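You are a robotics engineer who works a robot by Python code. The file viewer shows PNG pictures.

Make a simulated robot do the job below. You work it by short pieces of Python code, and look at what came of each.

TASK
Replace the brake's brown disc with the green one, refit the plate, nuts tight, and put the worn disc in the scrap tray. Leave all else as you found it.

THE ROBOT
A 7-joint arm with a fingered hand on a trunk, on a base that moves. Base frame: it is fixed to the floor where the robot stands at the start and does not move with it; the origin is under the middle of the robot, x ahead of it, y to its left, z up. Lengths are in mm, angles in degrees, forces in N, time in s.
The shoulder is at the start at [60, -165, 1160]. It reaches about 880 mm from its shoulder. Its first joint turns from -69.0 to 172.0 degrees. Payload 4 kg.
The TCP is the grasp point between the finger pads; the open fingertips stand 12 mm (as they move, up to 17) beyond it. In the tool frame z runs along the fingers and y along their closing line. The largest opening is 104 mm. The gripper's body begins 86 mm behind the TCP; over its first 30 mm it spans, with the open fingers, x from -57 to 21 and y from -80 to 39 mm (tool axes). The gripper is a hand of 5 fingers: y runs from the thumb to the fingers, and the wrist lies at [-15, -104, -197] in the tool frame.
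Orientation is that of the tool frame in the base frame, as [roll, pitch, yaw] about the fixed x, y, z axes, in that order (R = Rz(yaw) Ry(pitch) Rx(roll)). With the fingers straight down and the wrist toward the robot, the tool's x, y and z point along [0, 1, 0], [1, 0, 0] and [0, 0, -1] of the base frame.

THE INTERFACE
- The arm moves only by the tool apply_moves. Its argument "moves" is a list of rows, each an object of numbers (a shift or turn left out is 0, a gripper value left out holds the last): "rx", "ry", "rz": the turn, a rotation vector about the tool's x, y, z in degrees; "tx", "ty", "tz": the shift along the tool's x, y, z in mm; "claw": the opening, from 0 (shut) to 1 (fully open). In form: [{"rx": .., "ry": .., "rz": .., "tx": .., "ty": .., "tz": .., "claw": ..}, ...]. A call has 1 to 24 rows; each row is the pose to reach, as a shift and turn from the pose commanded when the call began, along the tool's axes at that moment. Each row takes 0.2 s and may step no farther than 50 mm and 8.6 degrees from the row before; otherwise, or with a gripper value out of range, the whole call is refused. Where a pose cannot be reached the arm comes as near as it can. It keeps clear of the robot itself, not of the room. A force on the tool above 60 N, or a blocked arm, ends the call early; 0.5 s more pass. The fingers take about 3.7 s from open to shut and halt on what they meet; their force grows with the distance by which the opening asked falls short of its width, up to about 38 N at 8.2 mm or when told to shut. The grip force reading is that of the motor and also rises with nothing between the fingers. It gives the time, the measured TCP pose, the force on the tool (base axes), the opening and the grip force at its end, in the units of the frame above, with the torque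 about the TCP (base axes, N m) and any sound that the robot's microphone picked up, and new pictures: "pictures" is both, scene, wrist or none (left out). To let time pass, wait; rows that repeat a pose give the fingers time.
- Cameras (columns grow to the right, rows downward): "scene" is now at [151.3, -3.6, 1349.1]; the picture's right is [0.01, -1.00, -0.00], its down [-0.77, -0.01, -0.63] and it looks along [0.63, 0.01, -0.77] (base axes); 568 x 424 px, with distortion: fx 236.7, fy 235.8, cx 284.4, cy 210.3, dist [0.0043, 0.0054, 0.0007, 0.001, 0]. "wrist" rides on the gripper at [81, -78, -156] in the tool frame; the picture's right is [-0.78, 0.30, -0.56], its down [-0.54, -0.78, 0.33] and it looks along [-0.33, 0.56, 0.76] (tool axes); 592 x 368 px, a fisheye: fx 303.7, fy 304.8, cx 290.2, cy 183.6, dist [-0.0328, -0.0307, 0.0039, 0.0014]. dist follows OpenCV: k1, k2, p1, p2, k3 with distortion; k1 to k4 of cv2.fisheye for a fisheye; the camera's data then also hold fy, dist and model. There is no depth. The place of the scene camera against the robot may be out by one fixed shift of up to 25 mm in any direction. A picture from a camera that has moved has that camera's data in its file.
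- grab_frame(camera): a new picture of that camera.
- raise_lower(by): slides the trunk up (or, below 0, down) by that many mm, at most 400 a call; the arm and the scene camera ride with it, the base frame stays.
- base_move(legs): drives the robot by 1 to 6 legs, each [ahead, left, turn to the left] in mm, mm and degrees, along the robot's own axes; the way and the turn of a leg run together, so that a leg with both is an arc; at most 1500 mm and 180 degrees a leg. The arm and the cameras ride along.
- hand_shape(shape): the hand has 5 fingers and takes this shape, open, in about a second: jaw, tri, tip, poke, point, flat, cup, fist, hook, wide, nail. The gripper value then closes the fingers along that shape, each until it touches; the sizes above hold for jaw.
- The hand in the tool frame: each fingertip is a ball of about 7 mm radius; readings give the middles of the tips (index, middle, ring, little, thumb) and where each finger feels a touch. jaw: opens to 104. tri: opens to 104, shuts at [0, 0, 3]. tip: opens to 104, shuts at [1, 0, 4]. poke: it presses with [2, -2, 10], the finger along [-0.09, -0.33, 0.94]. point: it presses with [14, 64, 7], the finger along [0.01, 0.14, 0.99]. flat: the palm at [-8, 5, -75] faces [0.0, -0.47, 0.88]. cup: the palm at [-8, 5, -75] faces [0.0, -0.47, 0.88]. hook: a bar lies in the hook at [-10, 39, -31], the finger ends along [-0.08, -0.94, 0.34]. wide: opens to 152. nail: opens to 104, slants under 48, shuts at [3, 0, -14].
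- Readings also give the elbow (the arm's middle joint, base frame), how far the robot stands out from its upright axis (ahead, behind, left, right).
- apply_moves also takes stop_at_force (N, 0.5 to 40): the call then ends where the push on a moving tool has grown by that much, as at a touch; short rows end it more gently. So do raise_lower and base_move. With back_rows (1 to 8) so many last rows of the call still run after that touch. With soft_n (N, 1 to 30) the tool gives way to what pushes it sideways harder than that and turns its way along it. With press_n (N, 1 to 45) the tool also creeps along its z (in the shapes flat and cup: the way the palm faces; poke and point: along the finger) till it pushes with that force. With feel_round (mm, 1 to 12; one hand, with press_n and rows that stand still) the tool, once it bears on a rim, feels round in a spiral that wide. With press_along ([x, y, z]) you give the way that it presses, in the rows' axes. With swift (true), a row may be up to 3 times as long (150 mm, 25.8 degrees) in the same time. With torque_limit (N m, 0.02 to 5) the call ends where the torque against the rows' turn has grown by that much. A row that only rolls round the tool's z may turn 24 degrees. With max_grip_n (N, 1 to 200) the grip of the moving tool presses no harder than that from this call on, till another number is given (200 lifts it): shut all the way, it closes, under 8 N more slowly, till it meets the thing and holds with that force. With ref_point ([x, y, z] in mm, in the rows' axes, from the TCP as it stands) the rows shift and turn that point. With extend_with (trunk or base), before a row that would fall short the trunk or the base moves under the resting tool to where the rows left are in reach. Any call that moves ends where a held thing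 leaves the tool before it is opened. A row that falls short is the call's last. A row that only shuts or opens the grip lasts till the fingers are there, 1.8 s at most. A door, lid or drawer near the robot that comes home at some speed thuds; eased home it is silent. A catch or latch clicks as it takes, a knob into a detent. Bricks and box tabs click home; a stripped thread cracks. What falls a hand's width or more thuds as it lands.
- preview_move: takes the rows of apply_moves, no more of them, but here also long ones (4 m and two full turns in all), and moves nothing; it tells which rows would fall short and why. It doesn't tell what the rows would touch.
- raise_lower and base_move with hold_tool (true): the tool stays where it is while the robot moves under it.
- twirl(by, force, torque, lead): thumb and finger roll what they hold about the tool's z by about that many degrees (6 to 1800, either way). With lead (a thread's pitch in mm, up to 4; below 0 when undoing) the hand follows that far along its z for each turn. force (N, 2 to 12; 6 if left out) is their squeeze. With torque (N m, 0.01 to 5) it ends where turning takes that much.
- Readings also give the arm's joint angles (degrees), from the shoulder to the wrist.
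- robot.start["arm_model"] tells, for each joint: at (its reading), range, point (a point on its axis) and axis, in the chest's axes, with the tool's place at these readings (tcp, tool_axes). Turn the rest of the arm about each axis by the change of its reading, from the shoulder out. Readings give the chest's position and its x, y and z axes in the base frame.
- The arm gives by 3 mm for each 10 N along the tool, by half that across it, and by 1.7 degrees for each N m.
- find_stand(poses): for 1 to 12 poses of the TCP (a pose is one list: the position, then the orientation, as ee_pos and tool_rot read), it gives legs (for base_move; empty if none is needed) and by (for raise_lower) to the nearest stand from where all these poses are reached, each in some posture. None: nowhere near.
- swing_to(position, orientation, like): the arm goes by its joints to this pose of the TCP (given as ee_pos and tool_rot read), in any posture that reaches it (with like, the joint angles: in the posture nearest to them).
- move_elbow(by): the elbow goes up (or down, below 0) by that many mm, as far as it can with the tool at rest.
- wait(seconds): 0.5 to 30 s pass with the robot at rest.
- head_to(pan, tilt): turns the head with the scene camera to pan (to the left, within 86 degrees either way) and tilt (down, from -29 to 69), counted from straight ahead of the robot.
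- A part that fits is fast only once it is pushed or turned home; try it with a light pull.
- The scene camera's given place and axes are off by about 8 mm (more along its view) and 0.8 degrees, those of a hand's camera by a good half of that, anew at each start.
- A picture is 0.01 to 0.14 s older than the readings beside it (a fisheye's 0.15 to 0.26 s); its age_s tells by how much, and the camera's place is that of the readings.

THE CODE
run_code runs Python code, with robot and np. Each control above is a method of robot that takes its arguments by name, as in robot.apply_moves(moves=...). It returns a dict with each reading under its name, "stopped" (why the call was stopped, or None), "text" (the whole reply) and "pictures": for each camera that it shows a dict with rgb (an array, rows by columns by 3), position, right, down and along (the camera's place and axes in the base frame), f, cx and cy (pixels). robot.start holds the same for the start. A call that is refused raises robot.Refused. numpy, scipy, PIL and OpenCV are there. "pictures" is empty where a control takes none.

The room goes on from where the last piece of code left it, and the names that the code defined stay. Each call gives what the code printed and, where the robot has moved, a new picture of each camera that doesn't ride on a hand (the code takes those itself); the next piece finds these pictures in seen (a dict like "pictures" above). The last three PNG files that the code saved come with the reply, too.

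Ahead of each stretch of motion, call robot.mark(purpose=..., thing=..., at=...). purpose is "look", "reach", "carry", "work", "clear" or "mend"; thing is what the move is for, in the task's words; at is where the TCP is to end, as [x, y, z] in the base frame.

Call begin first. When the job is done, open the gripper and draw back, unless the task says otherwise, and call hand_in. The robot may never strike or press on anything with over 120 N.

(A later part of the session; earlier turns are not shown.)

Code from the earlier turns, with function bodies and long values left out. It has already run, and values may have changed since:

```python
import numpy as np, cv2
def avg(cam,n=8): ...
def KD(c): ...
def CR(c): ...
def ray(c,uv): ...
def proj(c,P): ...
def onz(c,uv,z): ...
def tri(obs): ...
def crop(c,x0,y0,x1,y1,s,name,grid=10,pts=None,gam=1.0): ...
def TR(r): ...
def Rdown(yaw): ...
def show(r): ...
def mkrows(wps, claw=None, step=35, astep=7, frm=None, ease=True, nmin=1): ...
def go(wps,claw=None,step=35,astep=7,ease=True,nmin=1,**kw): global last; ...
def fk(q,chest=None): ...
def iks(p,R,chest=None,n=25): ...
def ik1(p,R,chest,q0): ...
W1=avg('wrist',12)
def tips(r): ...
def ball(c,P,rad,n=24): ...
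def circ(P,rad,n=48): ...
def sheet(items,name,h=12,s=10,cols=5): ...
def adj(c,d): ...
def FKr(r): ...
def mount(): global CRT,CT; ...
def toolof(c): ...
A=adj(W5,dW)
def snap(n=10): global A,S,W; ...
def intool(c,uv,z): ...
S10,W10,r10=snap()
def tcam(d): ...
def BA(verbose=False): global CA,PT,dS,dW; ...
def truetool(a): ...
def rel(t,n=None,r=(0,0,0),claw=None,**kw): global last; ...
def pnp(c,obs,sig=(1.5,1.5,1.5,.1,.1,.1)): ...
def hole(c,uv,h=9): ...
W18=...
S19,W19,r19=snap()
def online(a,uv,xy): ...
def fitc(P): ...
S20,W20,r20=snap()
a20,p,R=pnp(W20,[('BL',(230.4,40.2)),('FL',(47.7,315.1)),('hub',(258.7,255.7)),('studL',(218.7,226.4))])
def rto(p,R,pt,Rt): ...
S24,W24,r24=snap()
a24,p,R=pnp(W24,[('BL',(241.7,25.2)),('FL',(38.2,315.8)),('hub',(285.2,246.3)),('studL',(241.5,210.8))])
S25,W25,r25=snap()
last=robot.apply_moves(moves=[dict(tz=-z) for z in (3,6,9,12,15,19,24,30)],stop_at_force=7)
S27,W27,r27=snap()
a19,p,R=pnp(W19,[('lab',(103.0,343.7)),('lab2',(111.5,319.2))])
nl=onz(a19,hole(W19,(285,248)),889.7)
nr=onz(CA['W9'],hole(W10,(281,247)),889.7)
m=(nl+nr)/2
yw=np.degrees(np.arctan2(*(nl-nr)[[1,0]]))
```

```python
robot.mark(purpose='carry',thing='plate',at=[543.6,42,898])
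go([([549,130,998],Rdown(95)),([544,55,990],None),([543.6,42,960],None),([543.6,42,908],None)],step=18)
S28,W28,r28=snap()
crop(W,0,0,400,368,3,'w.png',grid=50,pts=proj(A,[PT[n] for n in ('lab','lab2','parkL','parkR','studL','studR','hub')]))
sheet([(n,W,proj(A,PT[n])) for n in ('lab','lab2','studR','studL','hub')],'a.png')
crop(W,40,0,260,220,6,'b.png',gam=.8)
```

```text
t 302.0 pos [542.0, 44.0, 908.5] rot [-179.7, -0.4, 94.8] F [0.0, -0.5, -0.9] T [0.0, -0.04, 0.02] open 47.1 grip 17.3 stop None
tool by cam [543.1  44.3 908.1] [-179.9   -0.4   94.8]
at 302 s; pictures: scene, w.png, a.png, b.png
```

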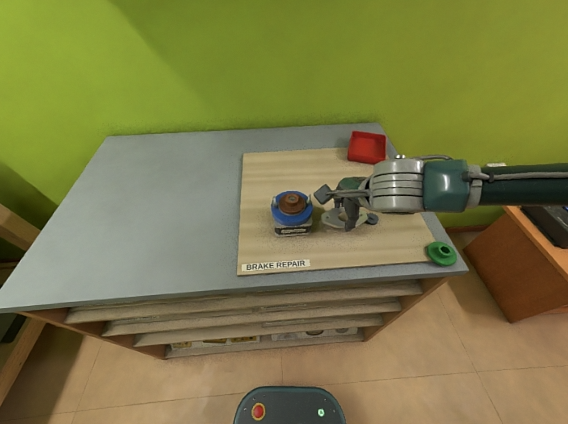

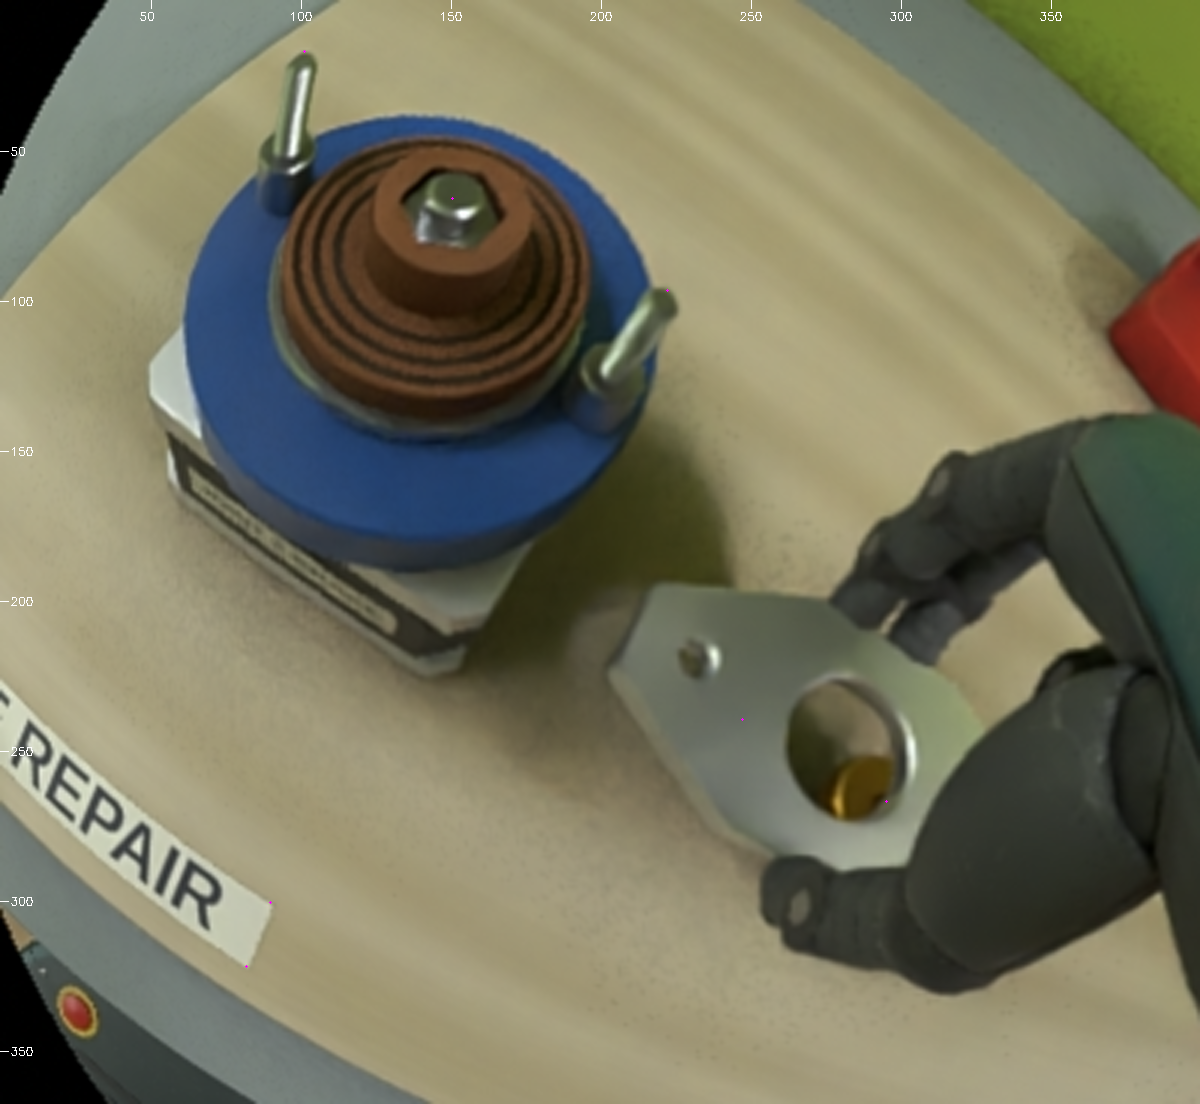

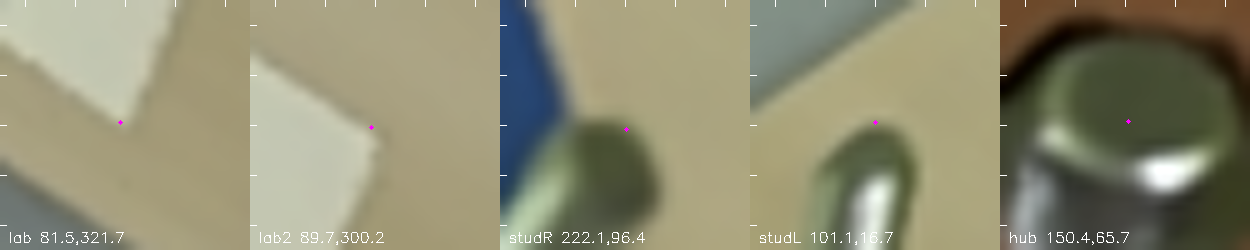

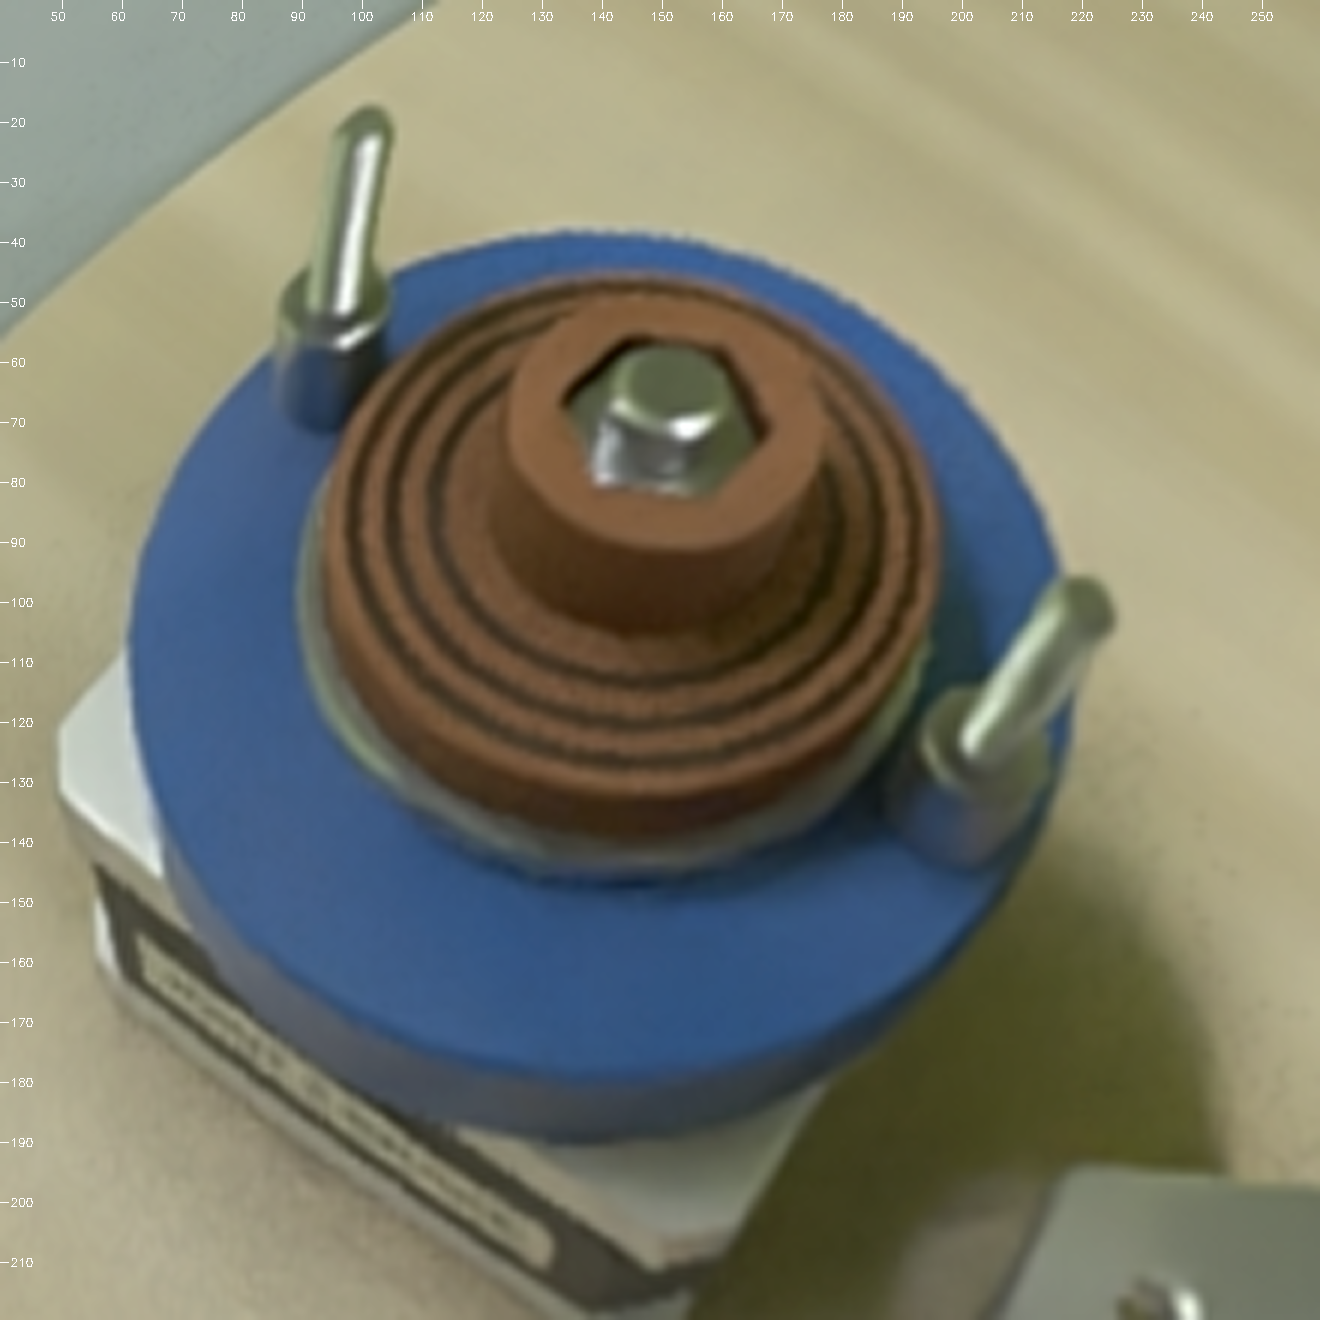

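```python
a28,p,R=pnp(W28,[('lab',(82.1,322.6)),('lab2',(90.8,301.4)),('studR',(220.7,100)),('studL',(101.4,19.3)),('hub',(150.7,69)),('shaft',(151.8,63.7))])
print('hub foot',online(a28,(147,105.5),onz(a28,(150.5,91),959.3)))
for z in (943,945,947): print(z,fitc(onz(a28,[(94,90),(100,110),(120,127),(145,132),(170,128),(190,112),(196.5,90),(185,62),(145,45),(110,58)],z)))
print(fitc(onz(a28,[(124,70),(132,84),(152,91),(170,86),(178,72)],959.3)))
print('disc bottom',online(a28,(143.5,140),onz(a28,(145,132),945)))
H=onz(a28,[(144.5,55),(160.5,57),(167.8,71.5),(158,82.8),(139.5,80.5),(133.3,66)],959.3);d=H-H.mean(0);print(H.mean(0),np.degrees(np.arctan2(d[:,1],d[:,0]))%60,np.linalg.norm(d,axis=1))
t,r=rto(p,R,[543.6,42.7,898],Rdown(95));print(t,r)
last=robot.apply_moves(moves=[dict(tx=t[0]*min(1,z/5),ty=t[1]*min(1,z/5),tz=z) for z in (2.5,5,7,8,9,10,11,12,13,14,15)],stop_at_force=2);print(last['text'])
S29,W29,r29=snap()
crop(W,160,150,380,350,6,'b.png',gam=.8)
```

```text
pnp err [0.3 0.6 1.7] res [ 0.2 -0.  -0.4 -0.2  0.7 -0.1 -0.5  0.8 -0.6  0.1  0.5 -0.5] true tool [543.6  44.9 909.8]
hub foot [541.2 157.3 947.6]
943 (array([554.2, 168.5]), 29.81)
945 (array([552.7, 167.7]), 29.35)
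947 (array([551.3, 166.9]), 28.89)
(array([551.6, 167.2]), 14.24)
disc bottom [530.7 148.5 937.2]
[551.3 167.3 959.3] [ 3.7 10.2  4.4  5.6  7.8  6.3] [9.6 9.8 9.1 9.7 9.8 9.1]
[-2.3 -0.1 11.8] [-0.1 -0.4 -0.1]
time_s: 304.5
ee_pos: [543.3, 39.7, 894.8]
tool_rot: [-179.8, -0.4, 94.8]
contact_force: [0.4, 0.7, 0.4]
wrist_torque: [0.01, 0.0, 0.04]
opening: 47.1
grasp_force: 17.2
shape: tri
fingertips: [[8.2, 30.7, 4.1], [-8.4, 31.0, 4.1], [-24.5, -3.6, -64.5], [-37.1, -5.7, -71.1], [-0.1, -34.7, 3.2]]
touch: [[8.0, 25.6, 4.2], [-7.9, 25.7, 3.9], -, -, [0.1, -29.9, 3.0]]
joint angles: [105.1, 52.9, -122.1, 125.6, 45.8, -58.5, 84.5]
elbow: [320.2, -254.3, 1213.0]
joints allow a turn about the tool's z of: [110.0, -40.0]
trunk travel left (down, up): [-659.0, 251.0]
robot x, y, heading: [49.1, 172.5, -0.3]
stands out: [561.0, 240.0, 240.0, 504.0]
chest position: [52.0, 167.7, 1163.8]
chest axes: [[1.0, -0.0023, -0.0021], [0.0023, 1.0, 0.0027], [0.0021, -0.0027, 1.0]]
head pan, tilt: [0.8, 50.5]
tool by cam [543.7  39.6 894.1] [-179.8   -0.3   94.9]
at 305 s; pictures: scene, b.png
```

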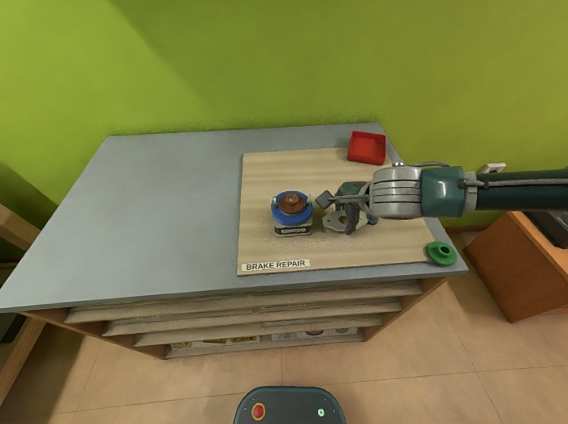

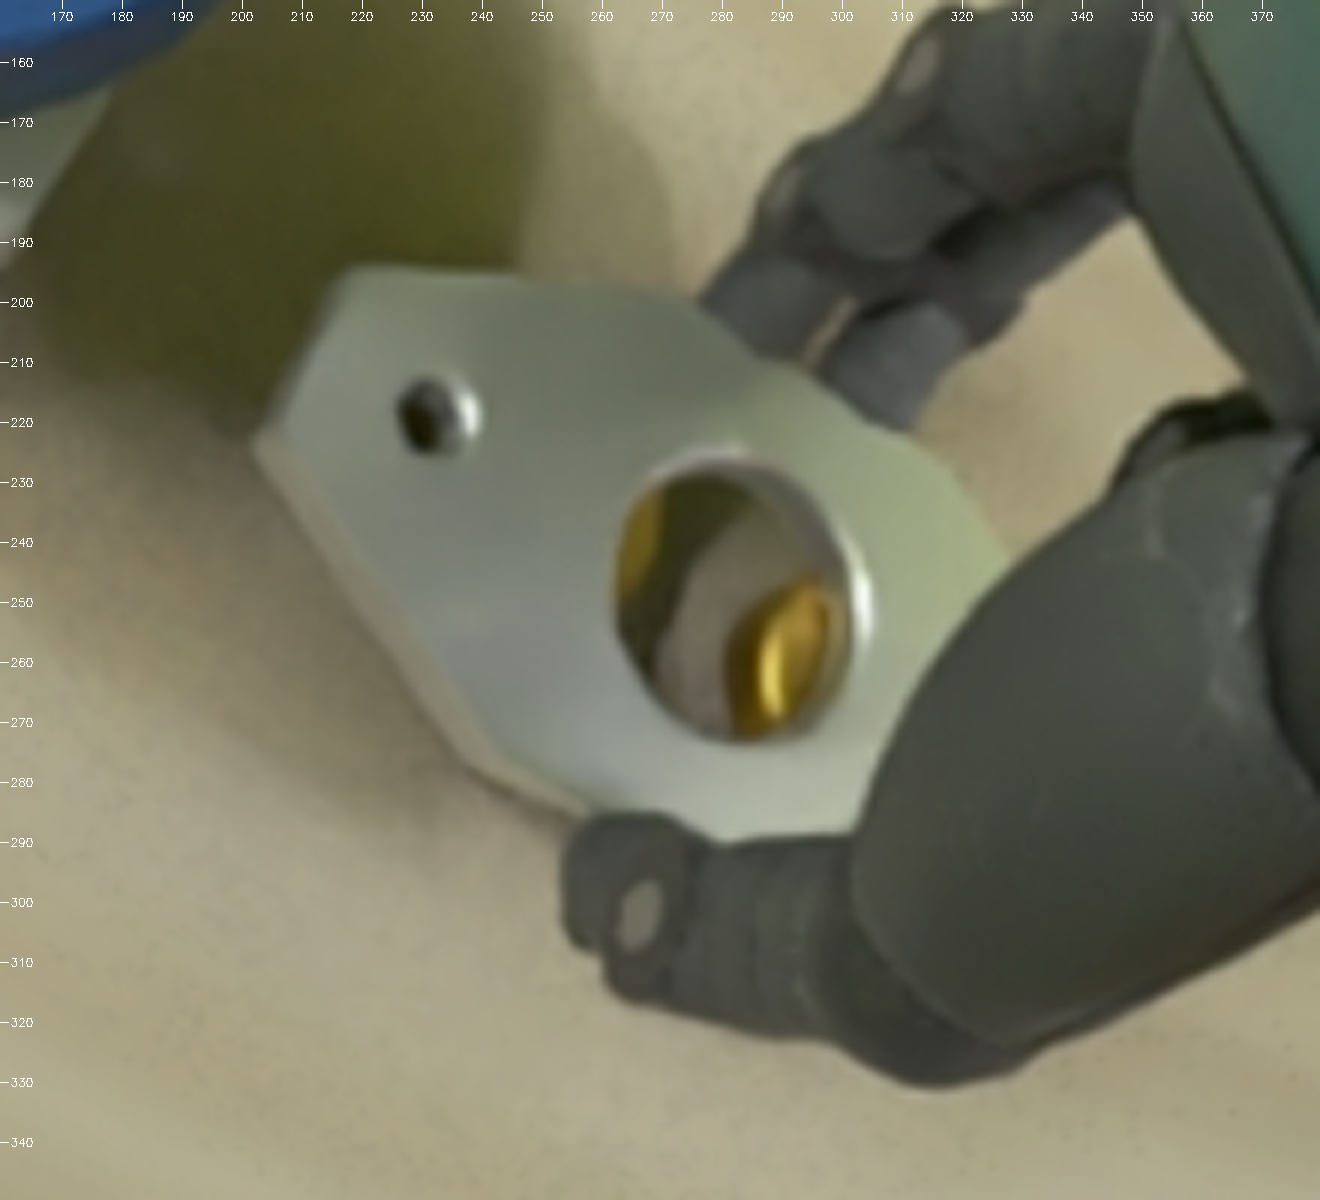

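```python
last=robot.apply_moves(moves=[dict(tz=z) for z in (.7,1.4,2.1,2.8,3.5,4.2)],stop_at_force=1.5);print(last['text'])
S30,W30,r30=snap()
crop(W,160,150,380,350,6,'b.png',gam=.8)
sheet([(n,W,proj(A,PT[n])) for n in ('lab','lab2','studR','studL','shaft')],'a.png')
```

```text
time_s: 305.4
ee_pos: [543.4, 39.7, 894.9]
tool_rot: [-179.7, -0.4, 94.8]
contact_force: [0.0, 0.3, -0.9]
wrist_torque: [0.0, 0.0, -0.01]
opening: 47.4
grasp_force: 16.8
shape: tri
fingertips: [[8.2, 30.7, 4.1], [-9.1, 30.8, 3.8], [-24.5, -3.6, -64.5], [-37.1, -5.7, -71.1], [0.0, -35.4, 3.0]]
touch: [[8.1, 27.1, 4.5], [-9.0, 26.2, 4.3], -, -, [0.3, -30.4, 3.7]]
joint angles: [105.1, 53.0, -122.0, 125.6, 45.9, -58.6, 84.5]
elbow: [320.2, -254.3, 1213.0]
joints allow a turn about the tool's z of: [110.0, -40.0]
trunk travel left (down, up): [-659.0, 251.0]
robot x, y, heading: [49.1, 172.5, -0.3]
stands out: [561.0, 240.0, 240.0, 504.0]
chest position: [52.2, 167.6, 1163.7]
chest axes: [[1.0, -0.0022, -0.0023], [0.0022, 1.0, 0.0028], [0.0023, -0.0028, 1.0]]
head pan, tilt: [0.8, 50.5]
stopped in row 2: the force on the tool changed by as much as was asked; the commanded pose now lies on the row's line, as far along as the tool got
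tool by cam [543.8  39.6 894.1] [-179.8   -0.3   94.9]
at 305 s; pictures: scene, b.png, a.png
```

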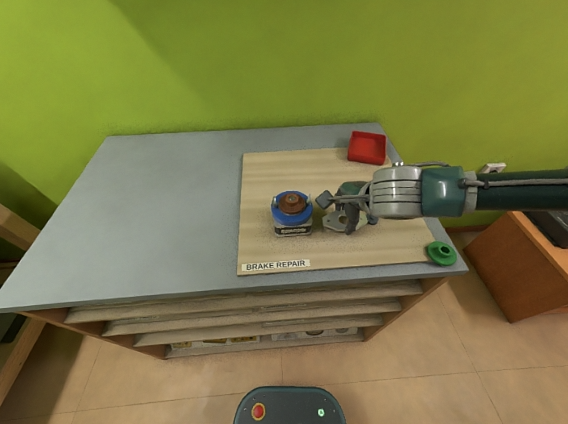

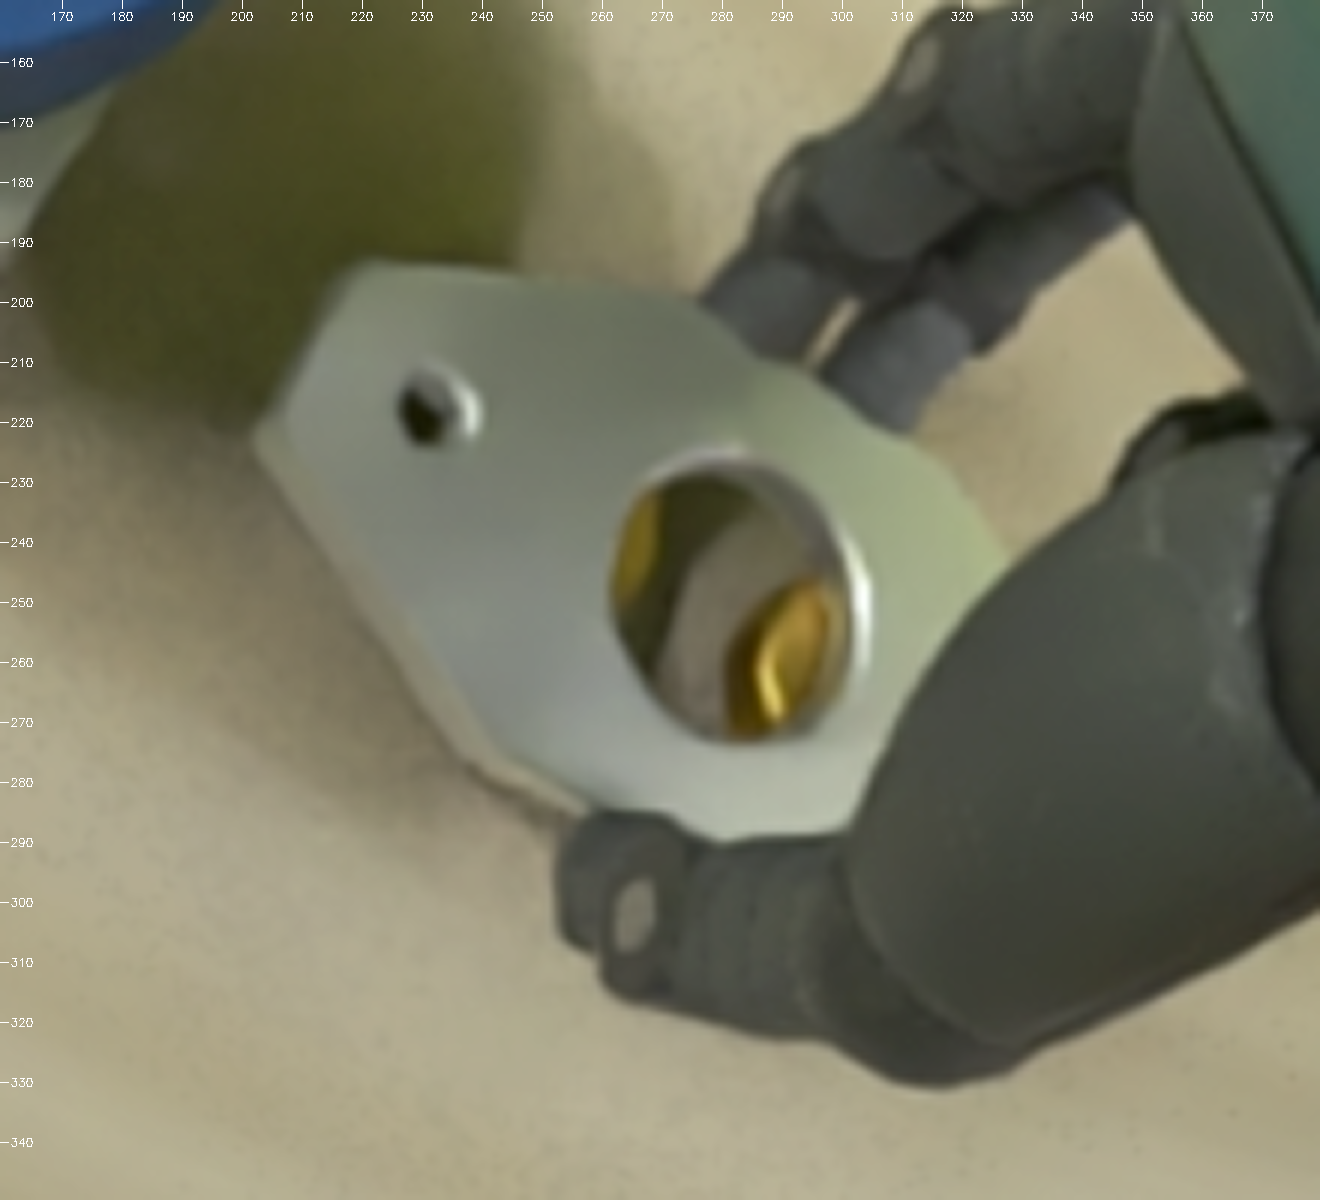

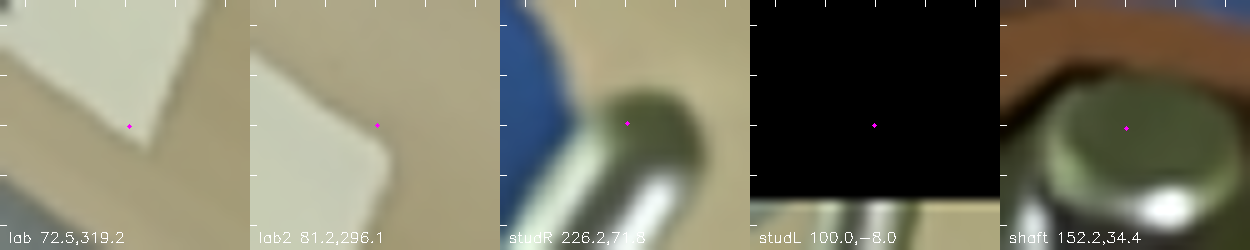

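```python
a30,p,R=pnp(W30,[('lab',(74.4,321.9)),('lab2',(83,298.6)),('studR',(228.7,72.5)),('shaft',(154,35))])
robot.mark(purpose='clear',thing='plate',at=[543.6,41,940])
last=robot.apply_moves(moves=[dict(claw=0.68)]);show(last)
S31,W31,r31=snap()
crop(W,160,150,380,350,5,'c.png',gam=.8)
robot.mark(purpose='reach',thing='brown disc',at=[551,167,958])
rows=mkrows([([543.5,40,935],None),([545,55,990],None),([549,125,1005],Rdown(95)),([551,167,985],None)],step=22)
for k,row in enumerate(rows): row['claw']=0.68 if k<3 else 0.46
last=robot.apply_moves(moves=rows);show(last);print(last['fingertips'])
S32,W32,r32=snap()
crop(W,160,150,380,350,6,'b.png',gam=.8,pts=proj(A,[PT[n] for n in ('studL','studR','hub')]))
sheet([(n,W,proj(A,PT[n])) for n in ('BL','FL','studL','hub','peg')],'a.png')
```

```text
pnp err [ 0.5  1.3 -1. ] res [-0.2 -0.2 -0.1 -0.1  0.3  0.3 -0.1 -0.1] true tool [544.1  41.  893. ]
t 306.9 pos [543.2, 39.7, 894.5] rot [-179.7, -0.4, 94.8] F [0.6, -0.1, 0.7] T [0.01, 0.03, -0.03] open 70.8 grip 0.1 stop None
tool by cam [543.6  39.5 893.8] [-179.8   -0.3   94.9]
t 309.8 pos [550.1, 167.2, 984.5] rot [179.8, 0.2, 95.2] F [0.1, -0.9, -0.6] T [0.0, -0.02, -0.04] open 47.7 grip 0.0 stop None
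[[9.3, 31.0, 4.2], [-9.4, 31.3, 4.0], [-25.3, -7.0, -55.5], [-37.4, -8.8, -62.1], [-0.4, -32.4, 2.2]]
tool by cam [550.2 168.5 985. ] [179.8   0.1  95.2]
at 310 s; pictures: scene, c.png, b.png, a.png
```

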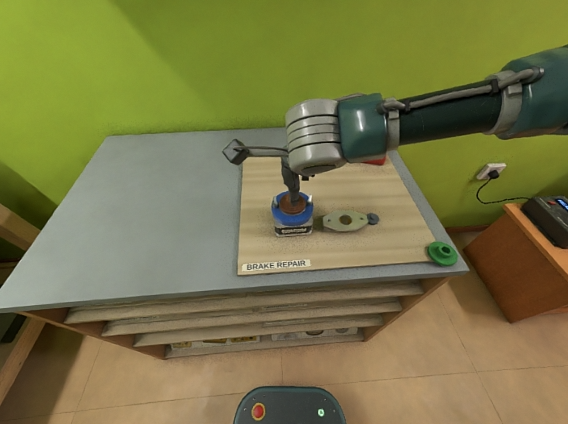

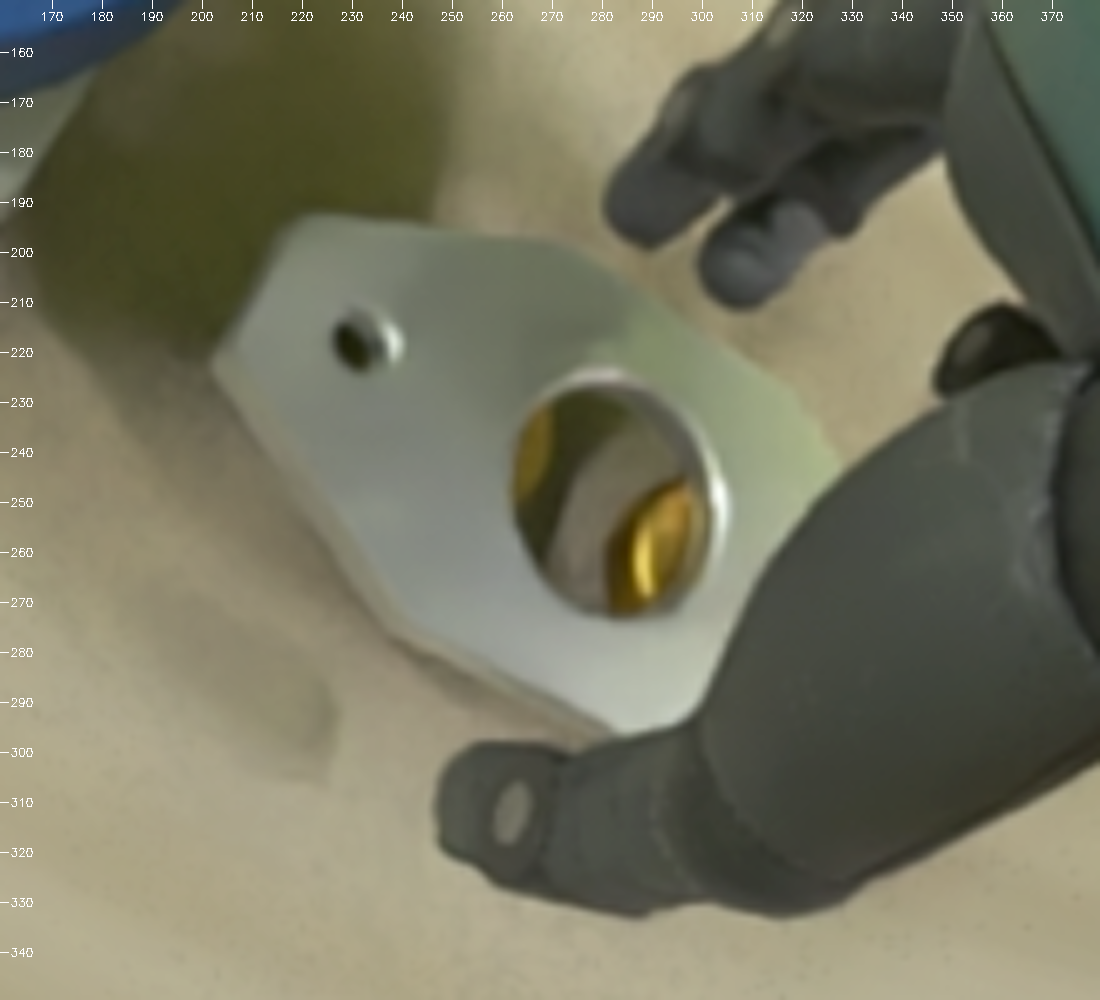

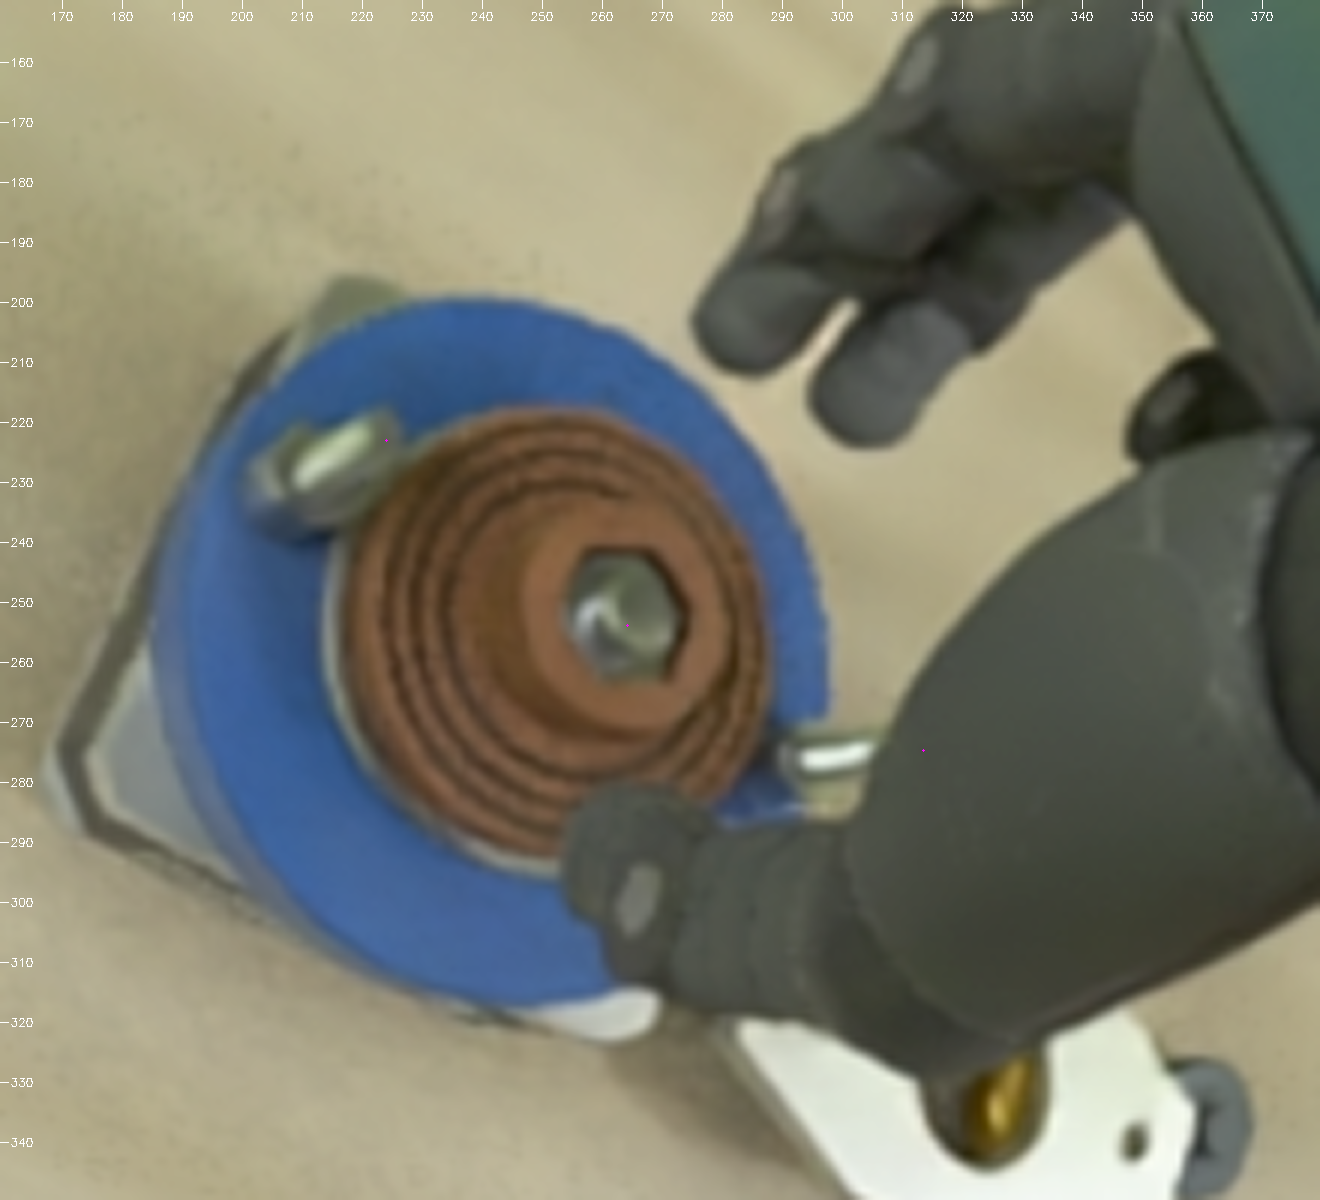

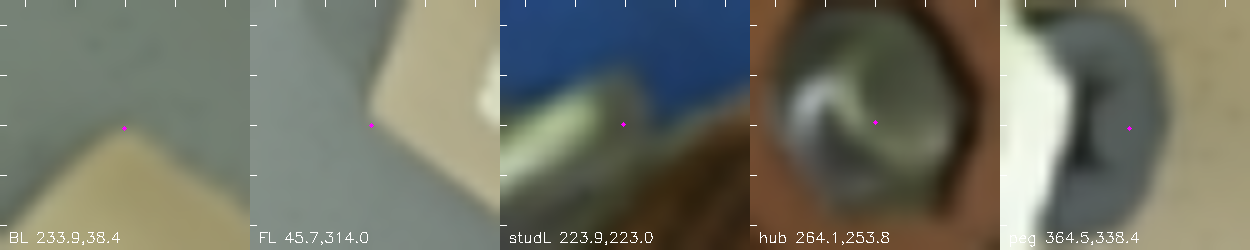

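```python
a32,p,R=pnp(W32,[('BL',(233.6,37.4)),('FL',(45.2,313.2)),('hub',(264.3,252)),('studL',(223.4,221.3))])
print('spacer',online(a28,(95.5,50.3),PT['studL']),online(a28,(203.5,124),PT['studR']))
t,r=rto(p,R,[551.8,167.2,959],Rdown(95.1));print(t,r)
rel(t,n=6,stop_at_force=3)
last=robot.apply_moves(moves=[dict(claw=0.1)]*2,max_grip_n=12);print(last['text'])
S33,W33,r33=snap()
crop(W,160,150,380,350,6,'b.png',gam=.8)
sheet([(n,W,proj(A,PT[n])) for n in ('BL','FL','studL','hub','peg')],'a.png')
```

```text
pnp err [-0.5 -0.8 -0.7] res [ 0.1  0.1 -0.  -0.1 -0.3  0.2  0.3 -0.1] true tool [549.6 167.7 984.3]
spacer [547.4 206.  946.9] [554.4 129.  946.8]
[-0.6  2.1 25.3] [0.2 0.1 0.1]
t 311.3 pos [551.5, 168.6, 958.8] rot [179.7, 0.1, 95.2] F [0.0, -0.4, 0.4] T [-0.02, 0.0, 0.02] open 47.7 grip 0.1 stop None
time_s: 313.0
ee_pos: [551.5, 168.5, 958.8]
tool_rot: [179.7, 0.1, 95.2]
contact_force: [-0.4, 0.8, -0.5]
mean force: [0.04, -0.22, 0.01]
wrist_torque: [0.01, -0.02, 0.02]
opening: 21.2
grasp_force: 10.6
shape: tri
fingertips: [[9.3, 16.3, 4.0], [-8.8, 15.7, 4.4], [-24.7, -6.7, -61.8], [-35.7, -8.0, -68.1], [0.9, -20.3, 3.4]]
touch: [[6.8, 10.9, 3.9], [-7.0, 11.6, 4.1], -, -, [0.2, -13.5, 2.9]]
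joint angles: [110.1, 30.8, -113.6, 120.1, 59.1, -68.1, 93.4]
elbow: [394.2, -150.6, 1262.1]
joints allow a turn about the tool's z of: [100.0, -230.0]
trunk travel left (down, up): [-659.0, 251.0]
robot x, y, heading: [49.1, 172.5, -0.3]
stands out: [559.0, 240.0, 240.0, 398.0]
chest position: [52.6, 167.7, 1164.7]
chest axes: [[1.0, -0.0023, -0.0027], [0.0023, 1.0, 0.0019], [0.0027, -0.0019, 1.0]]
head pan, tilt: [0.8, 50.5]
tool by cam [552.6 166.6 958.7] [179.7   0.1  95.2]
at 313 s; pictures: scene, b.png, a.png
```

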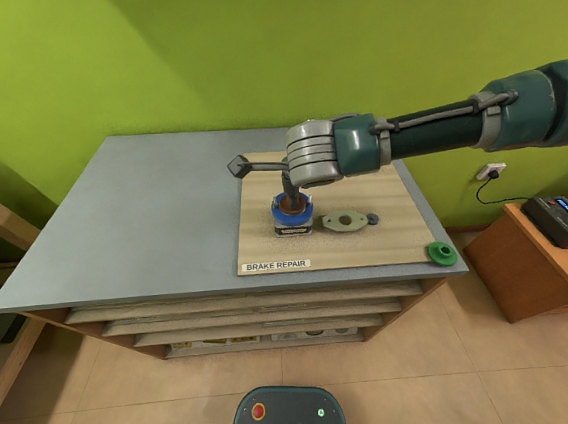

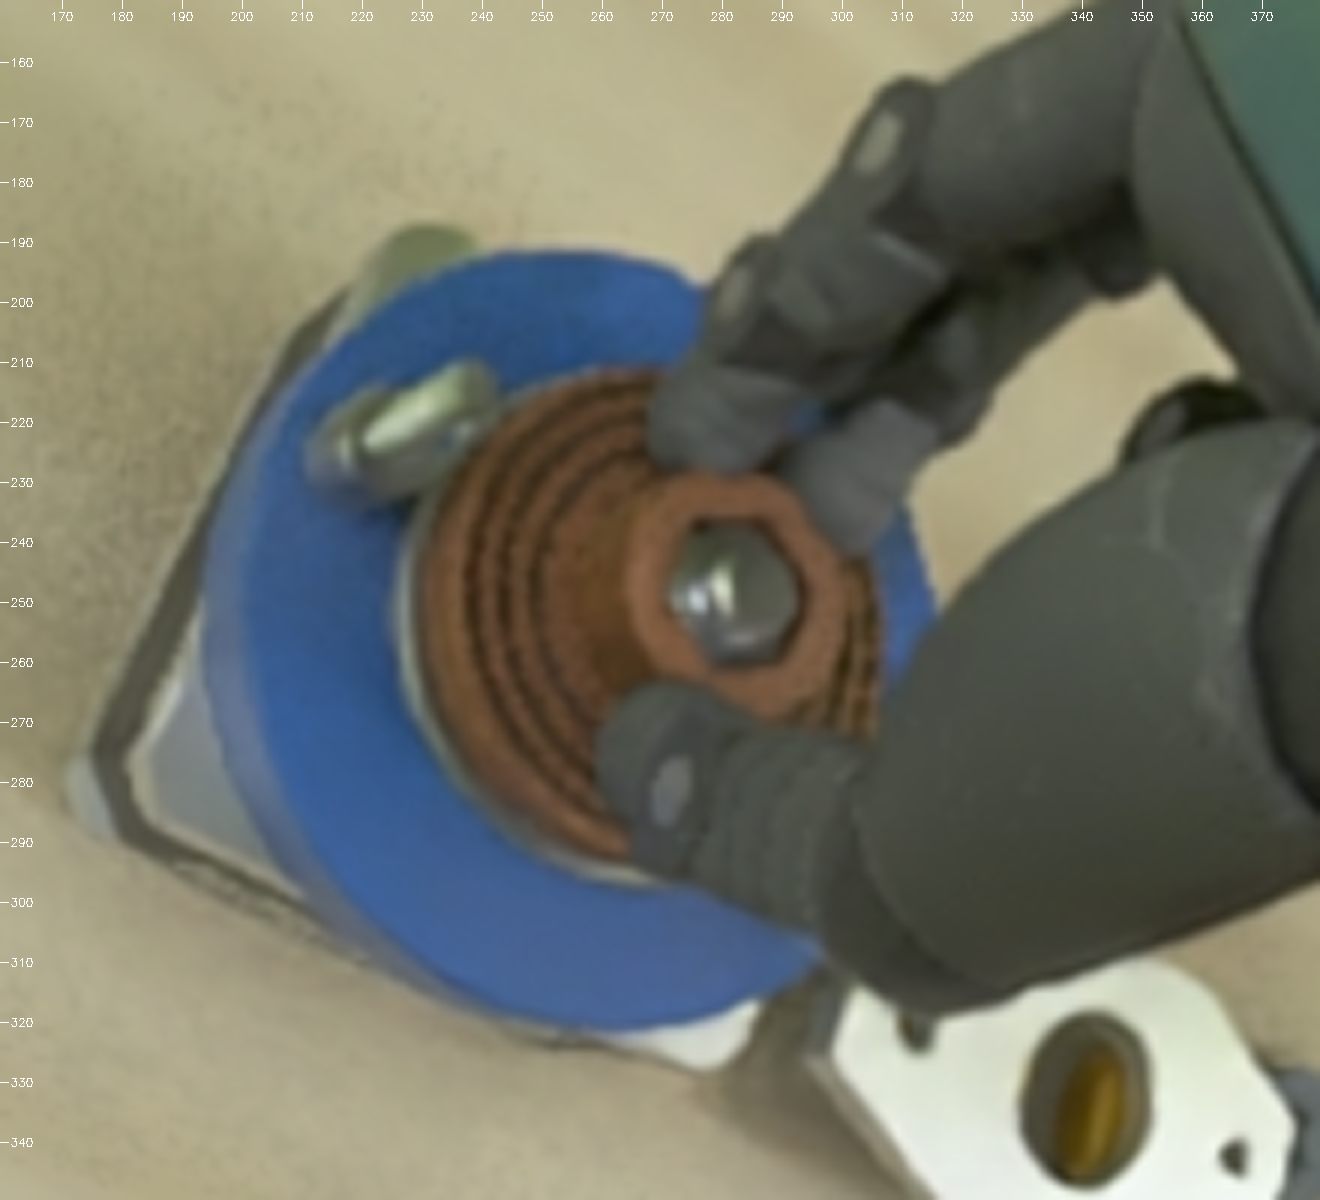

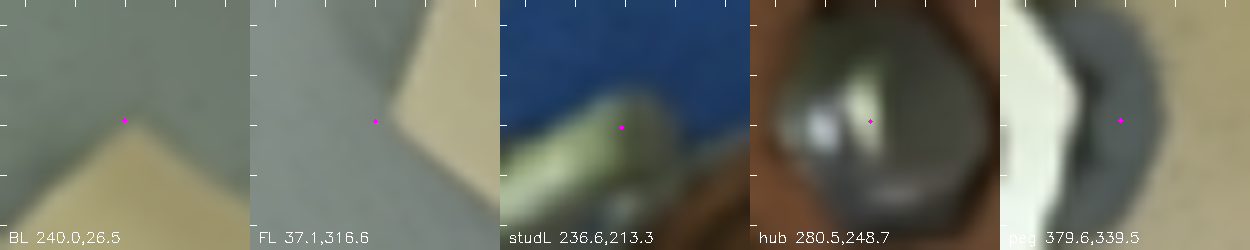

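```python
a33,p33,R33=pnp(W33,[('BL',(240.7,26.0)),('FL',(38.1,316.1)),('hub',(282.2,248.6)),('studL',(238.2,212.8))])
robot.mark(purpose='carry',thing='brown disc',at=[835,-75,900])
last=robot.apply_moves(moves=[dict(tz=-z) for z in (2.5,6,10,14,18,22,26,30,35,40,45,50)],stop_at_force=7);print(last['text'])
S34,W34,r34=snap()
crop(W,160,150,380,350,5,'b.png',gam=.8)
crop(W1,150,45,275,155,8,'a.png',gam=.8)
crop(W18,365,70,475,190,8,'c.png',gam=.8)
```

```text
pnp err [-0.5  0.7 -0.3] res [ 0.2  0.3 -0.2  0.3 -0.2 -0.4  0.1  0.1] true tool [551.9 167.3 958.3]
time_s: 315.9
ee_pos: [552.6, 167.1, 1009.6]
tool_rot: [179.7, 0.1, 95.2]
contact_force: [0.1, 0.8, -0.4]
wrist_torque: [-0.02, -0.01, -0.02]
opening: 19.6
grasp_force: 12.3
shape: tri
fingertips: [[8.8, 15.0, 3.4], [-8.8, 15.7, 4.4], [-25.5, -5.4, -65.5], [-36.9, -5.8, -69.8], [0.9, -20.3, 3.4]]
touch: [[6.3, 10.8, 4.1], [-7.0, 12.0, 4.2], -, -, [0.0, -15.2, 3.7]]
joint angles: [115.6, 31.8, -110.4, 119.6, 67.2, -69.6, 88.8]
elbow: [379.7, -156.7, 1288.4]
joints allow a turn about the tool's z of: [130.0, -230.0]
trunk travel left (down, up): [-659.0, 251.0]
robot x, y, heading: [49.1, 172.5, -0.3]
stands out: [559.0, 240.0, 240.0, 402.0]
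chest position: [52.6, 167.8, 1164.3]
chest axes: [[1.0, -0.0023, -0.0026], [0.0023, 1.0, 0.0018], [0.0026, -0.0018, 1.0]]
head pan, tilt: [0.8, 50.5]
tool by cam [ 552.7  168.  1009.4] [179.7   0.1  95.2]
at 316 s; pictures: scene, b.png, a.png, c.png
```

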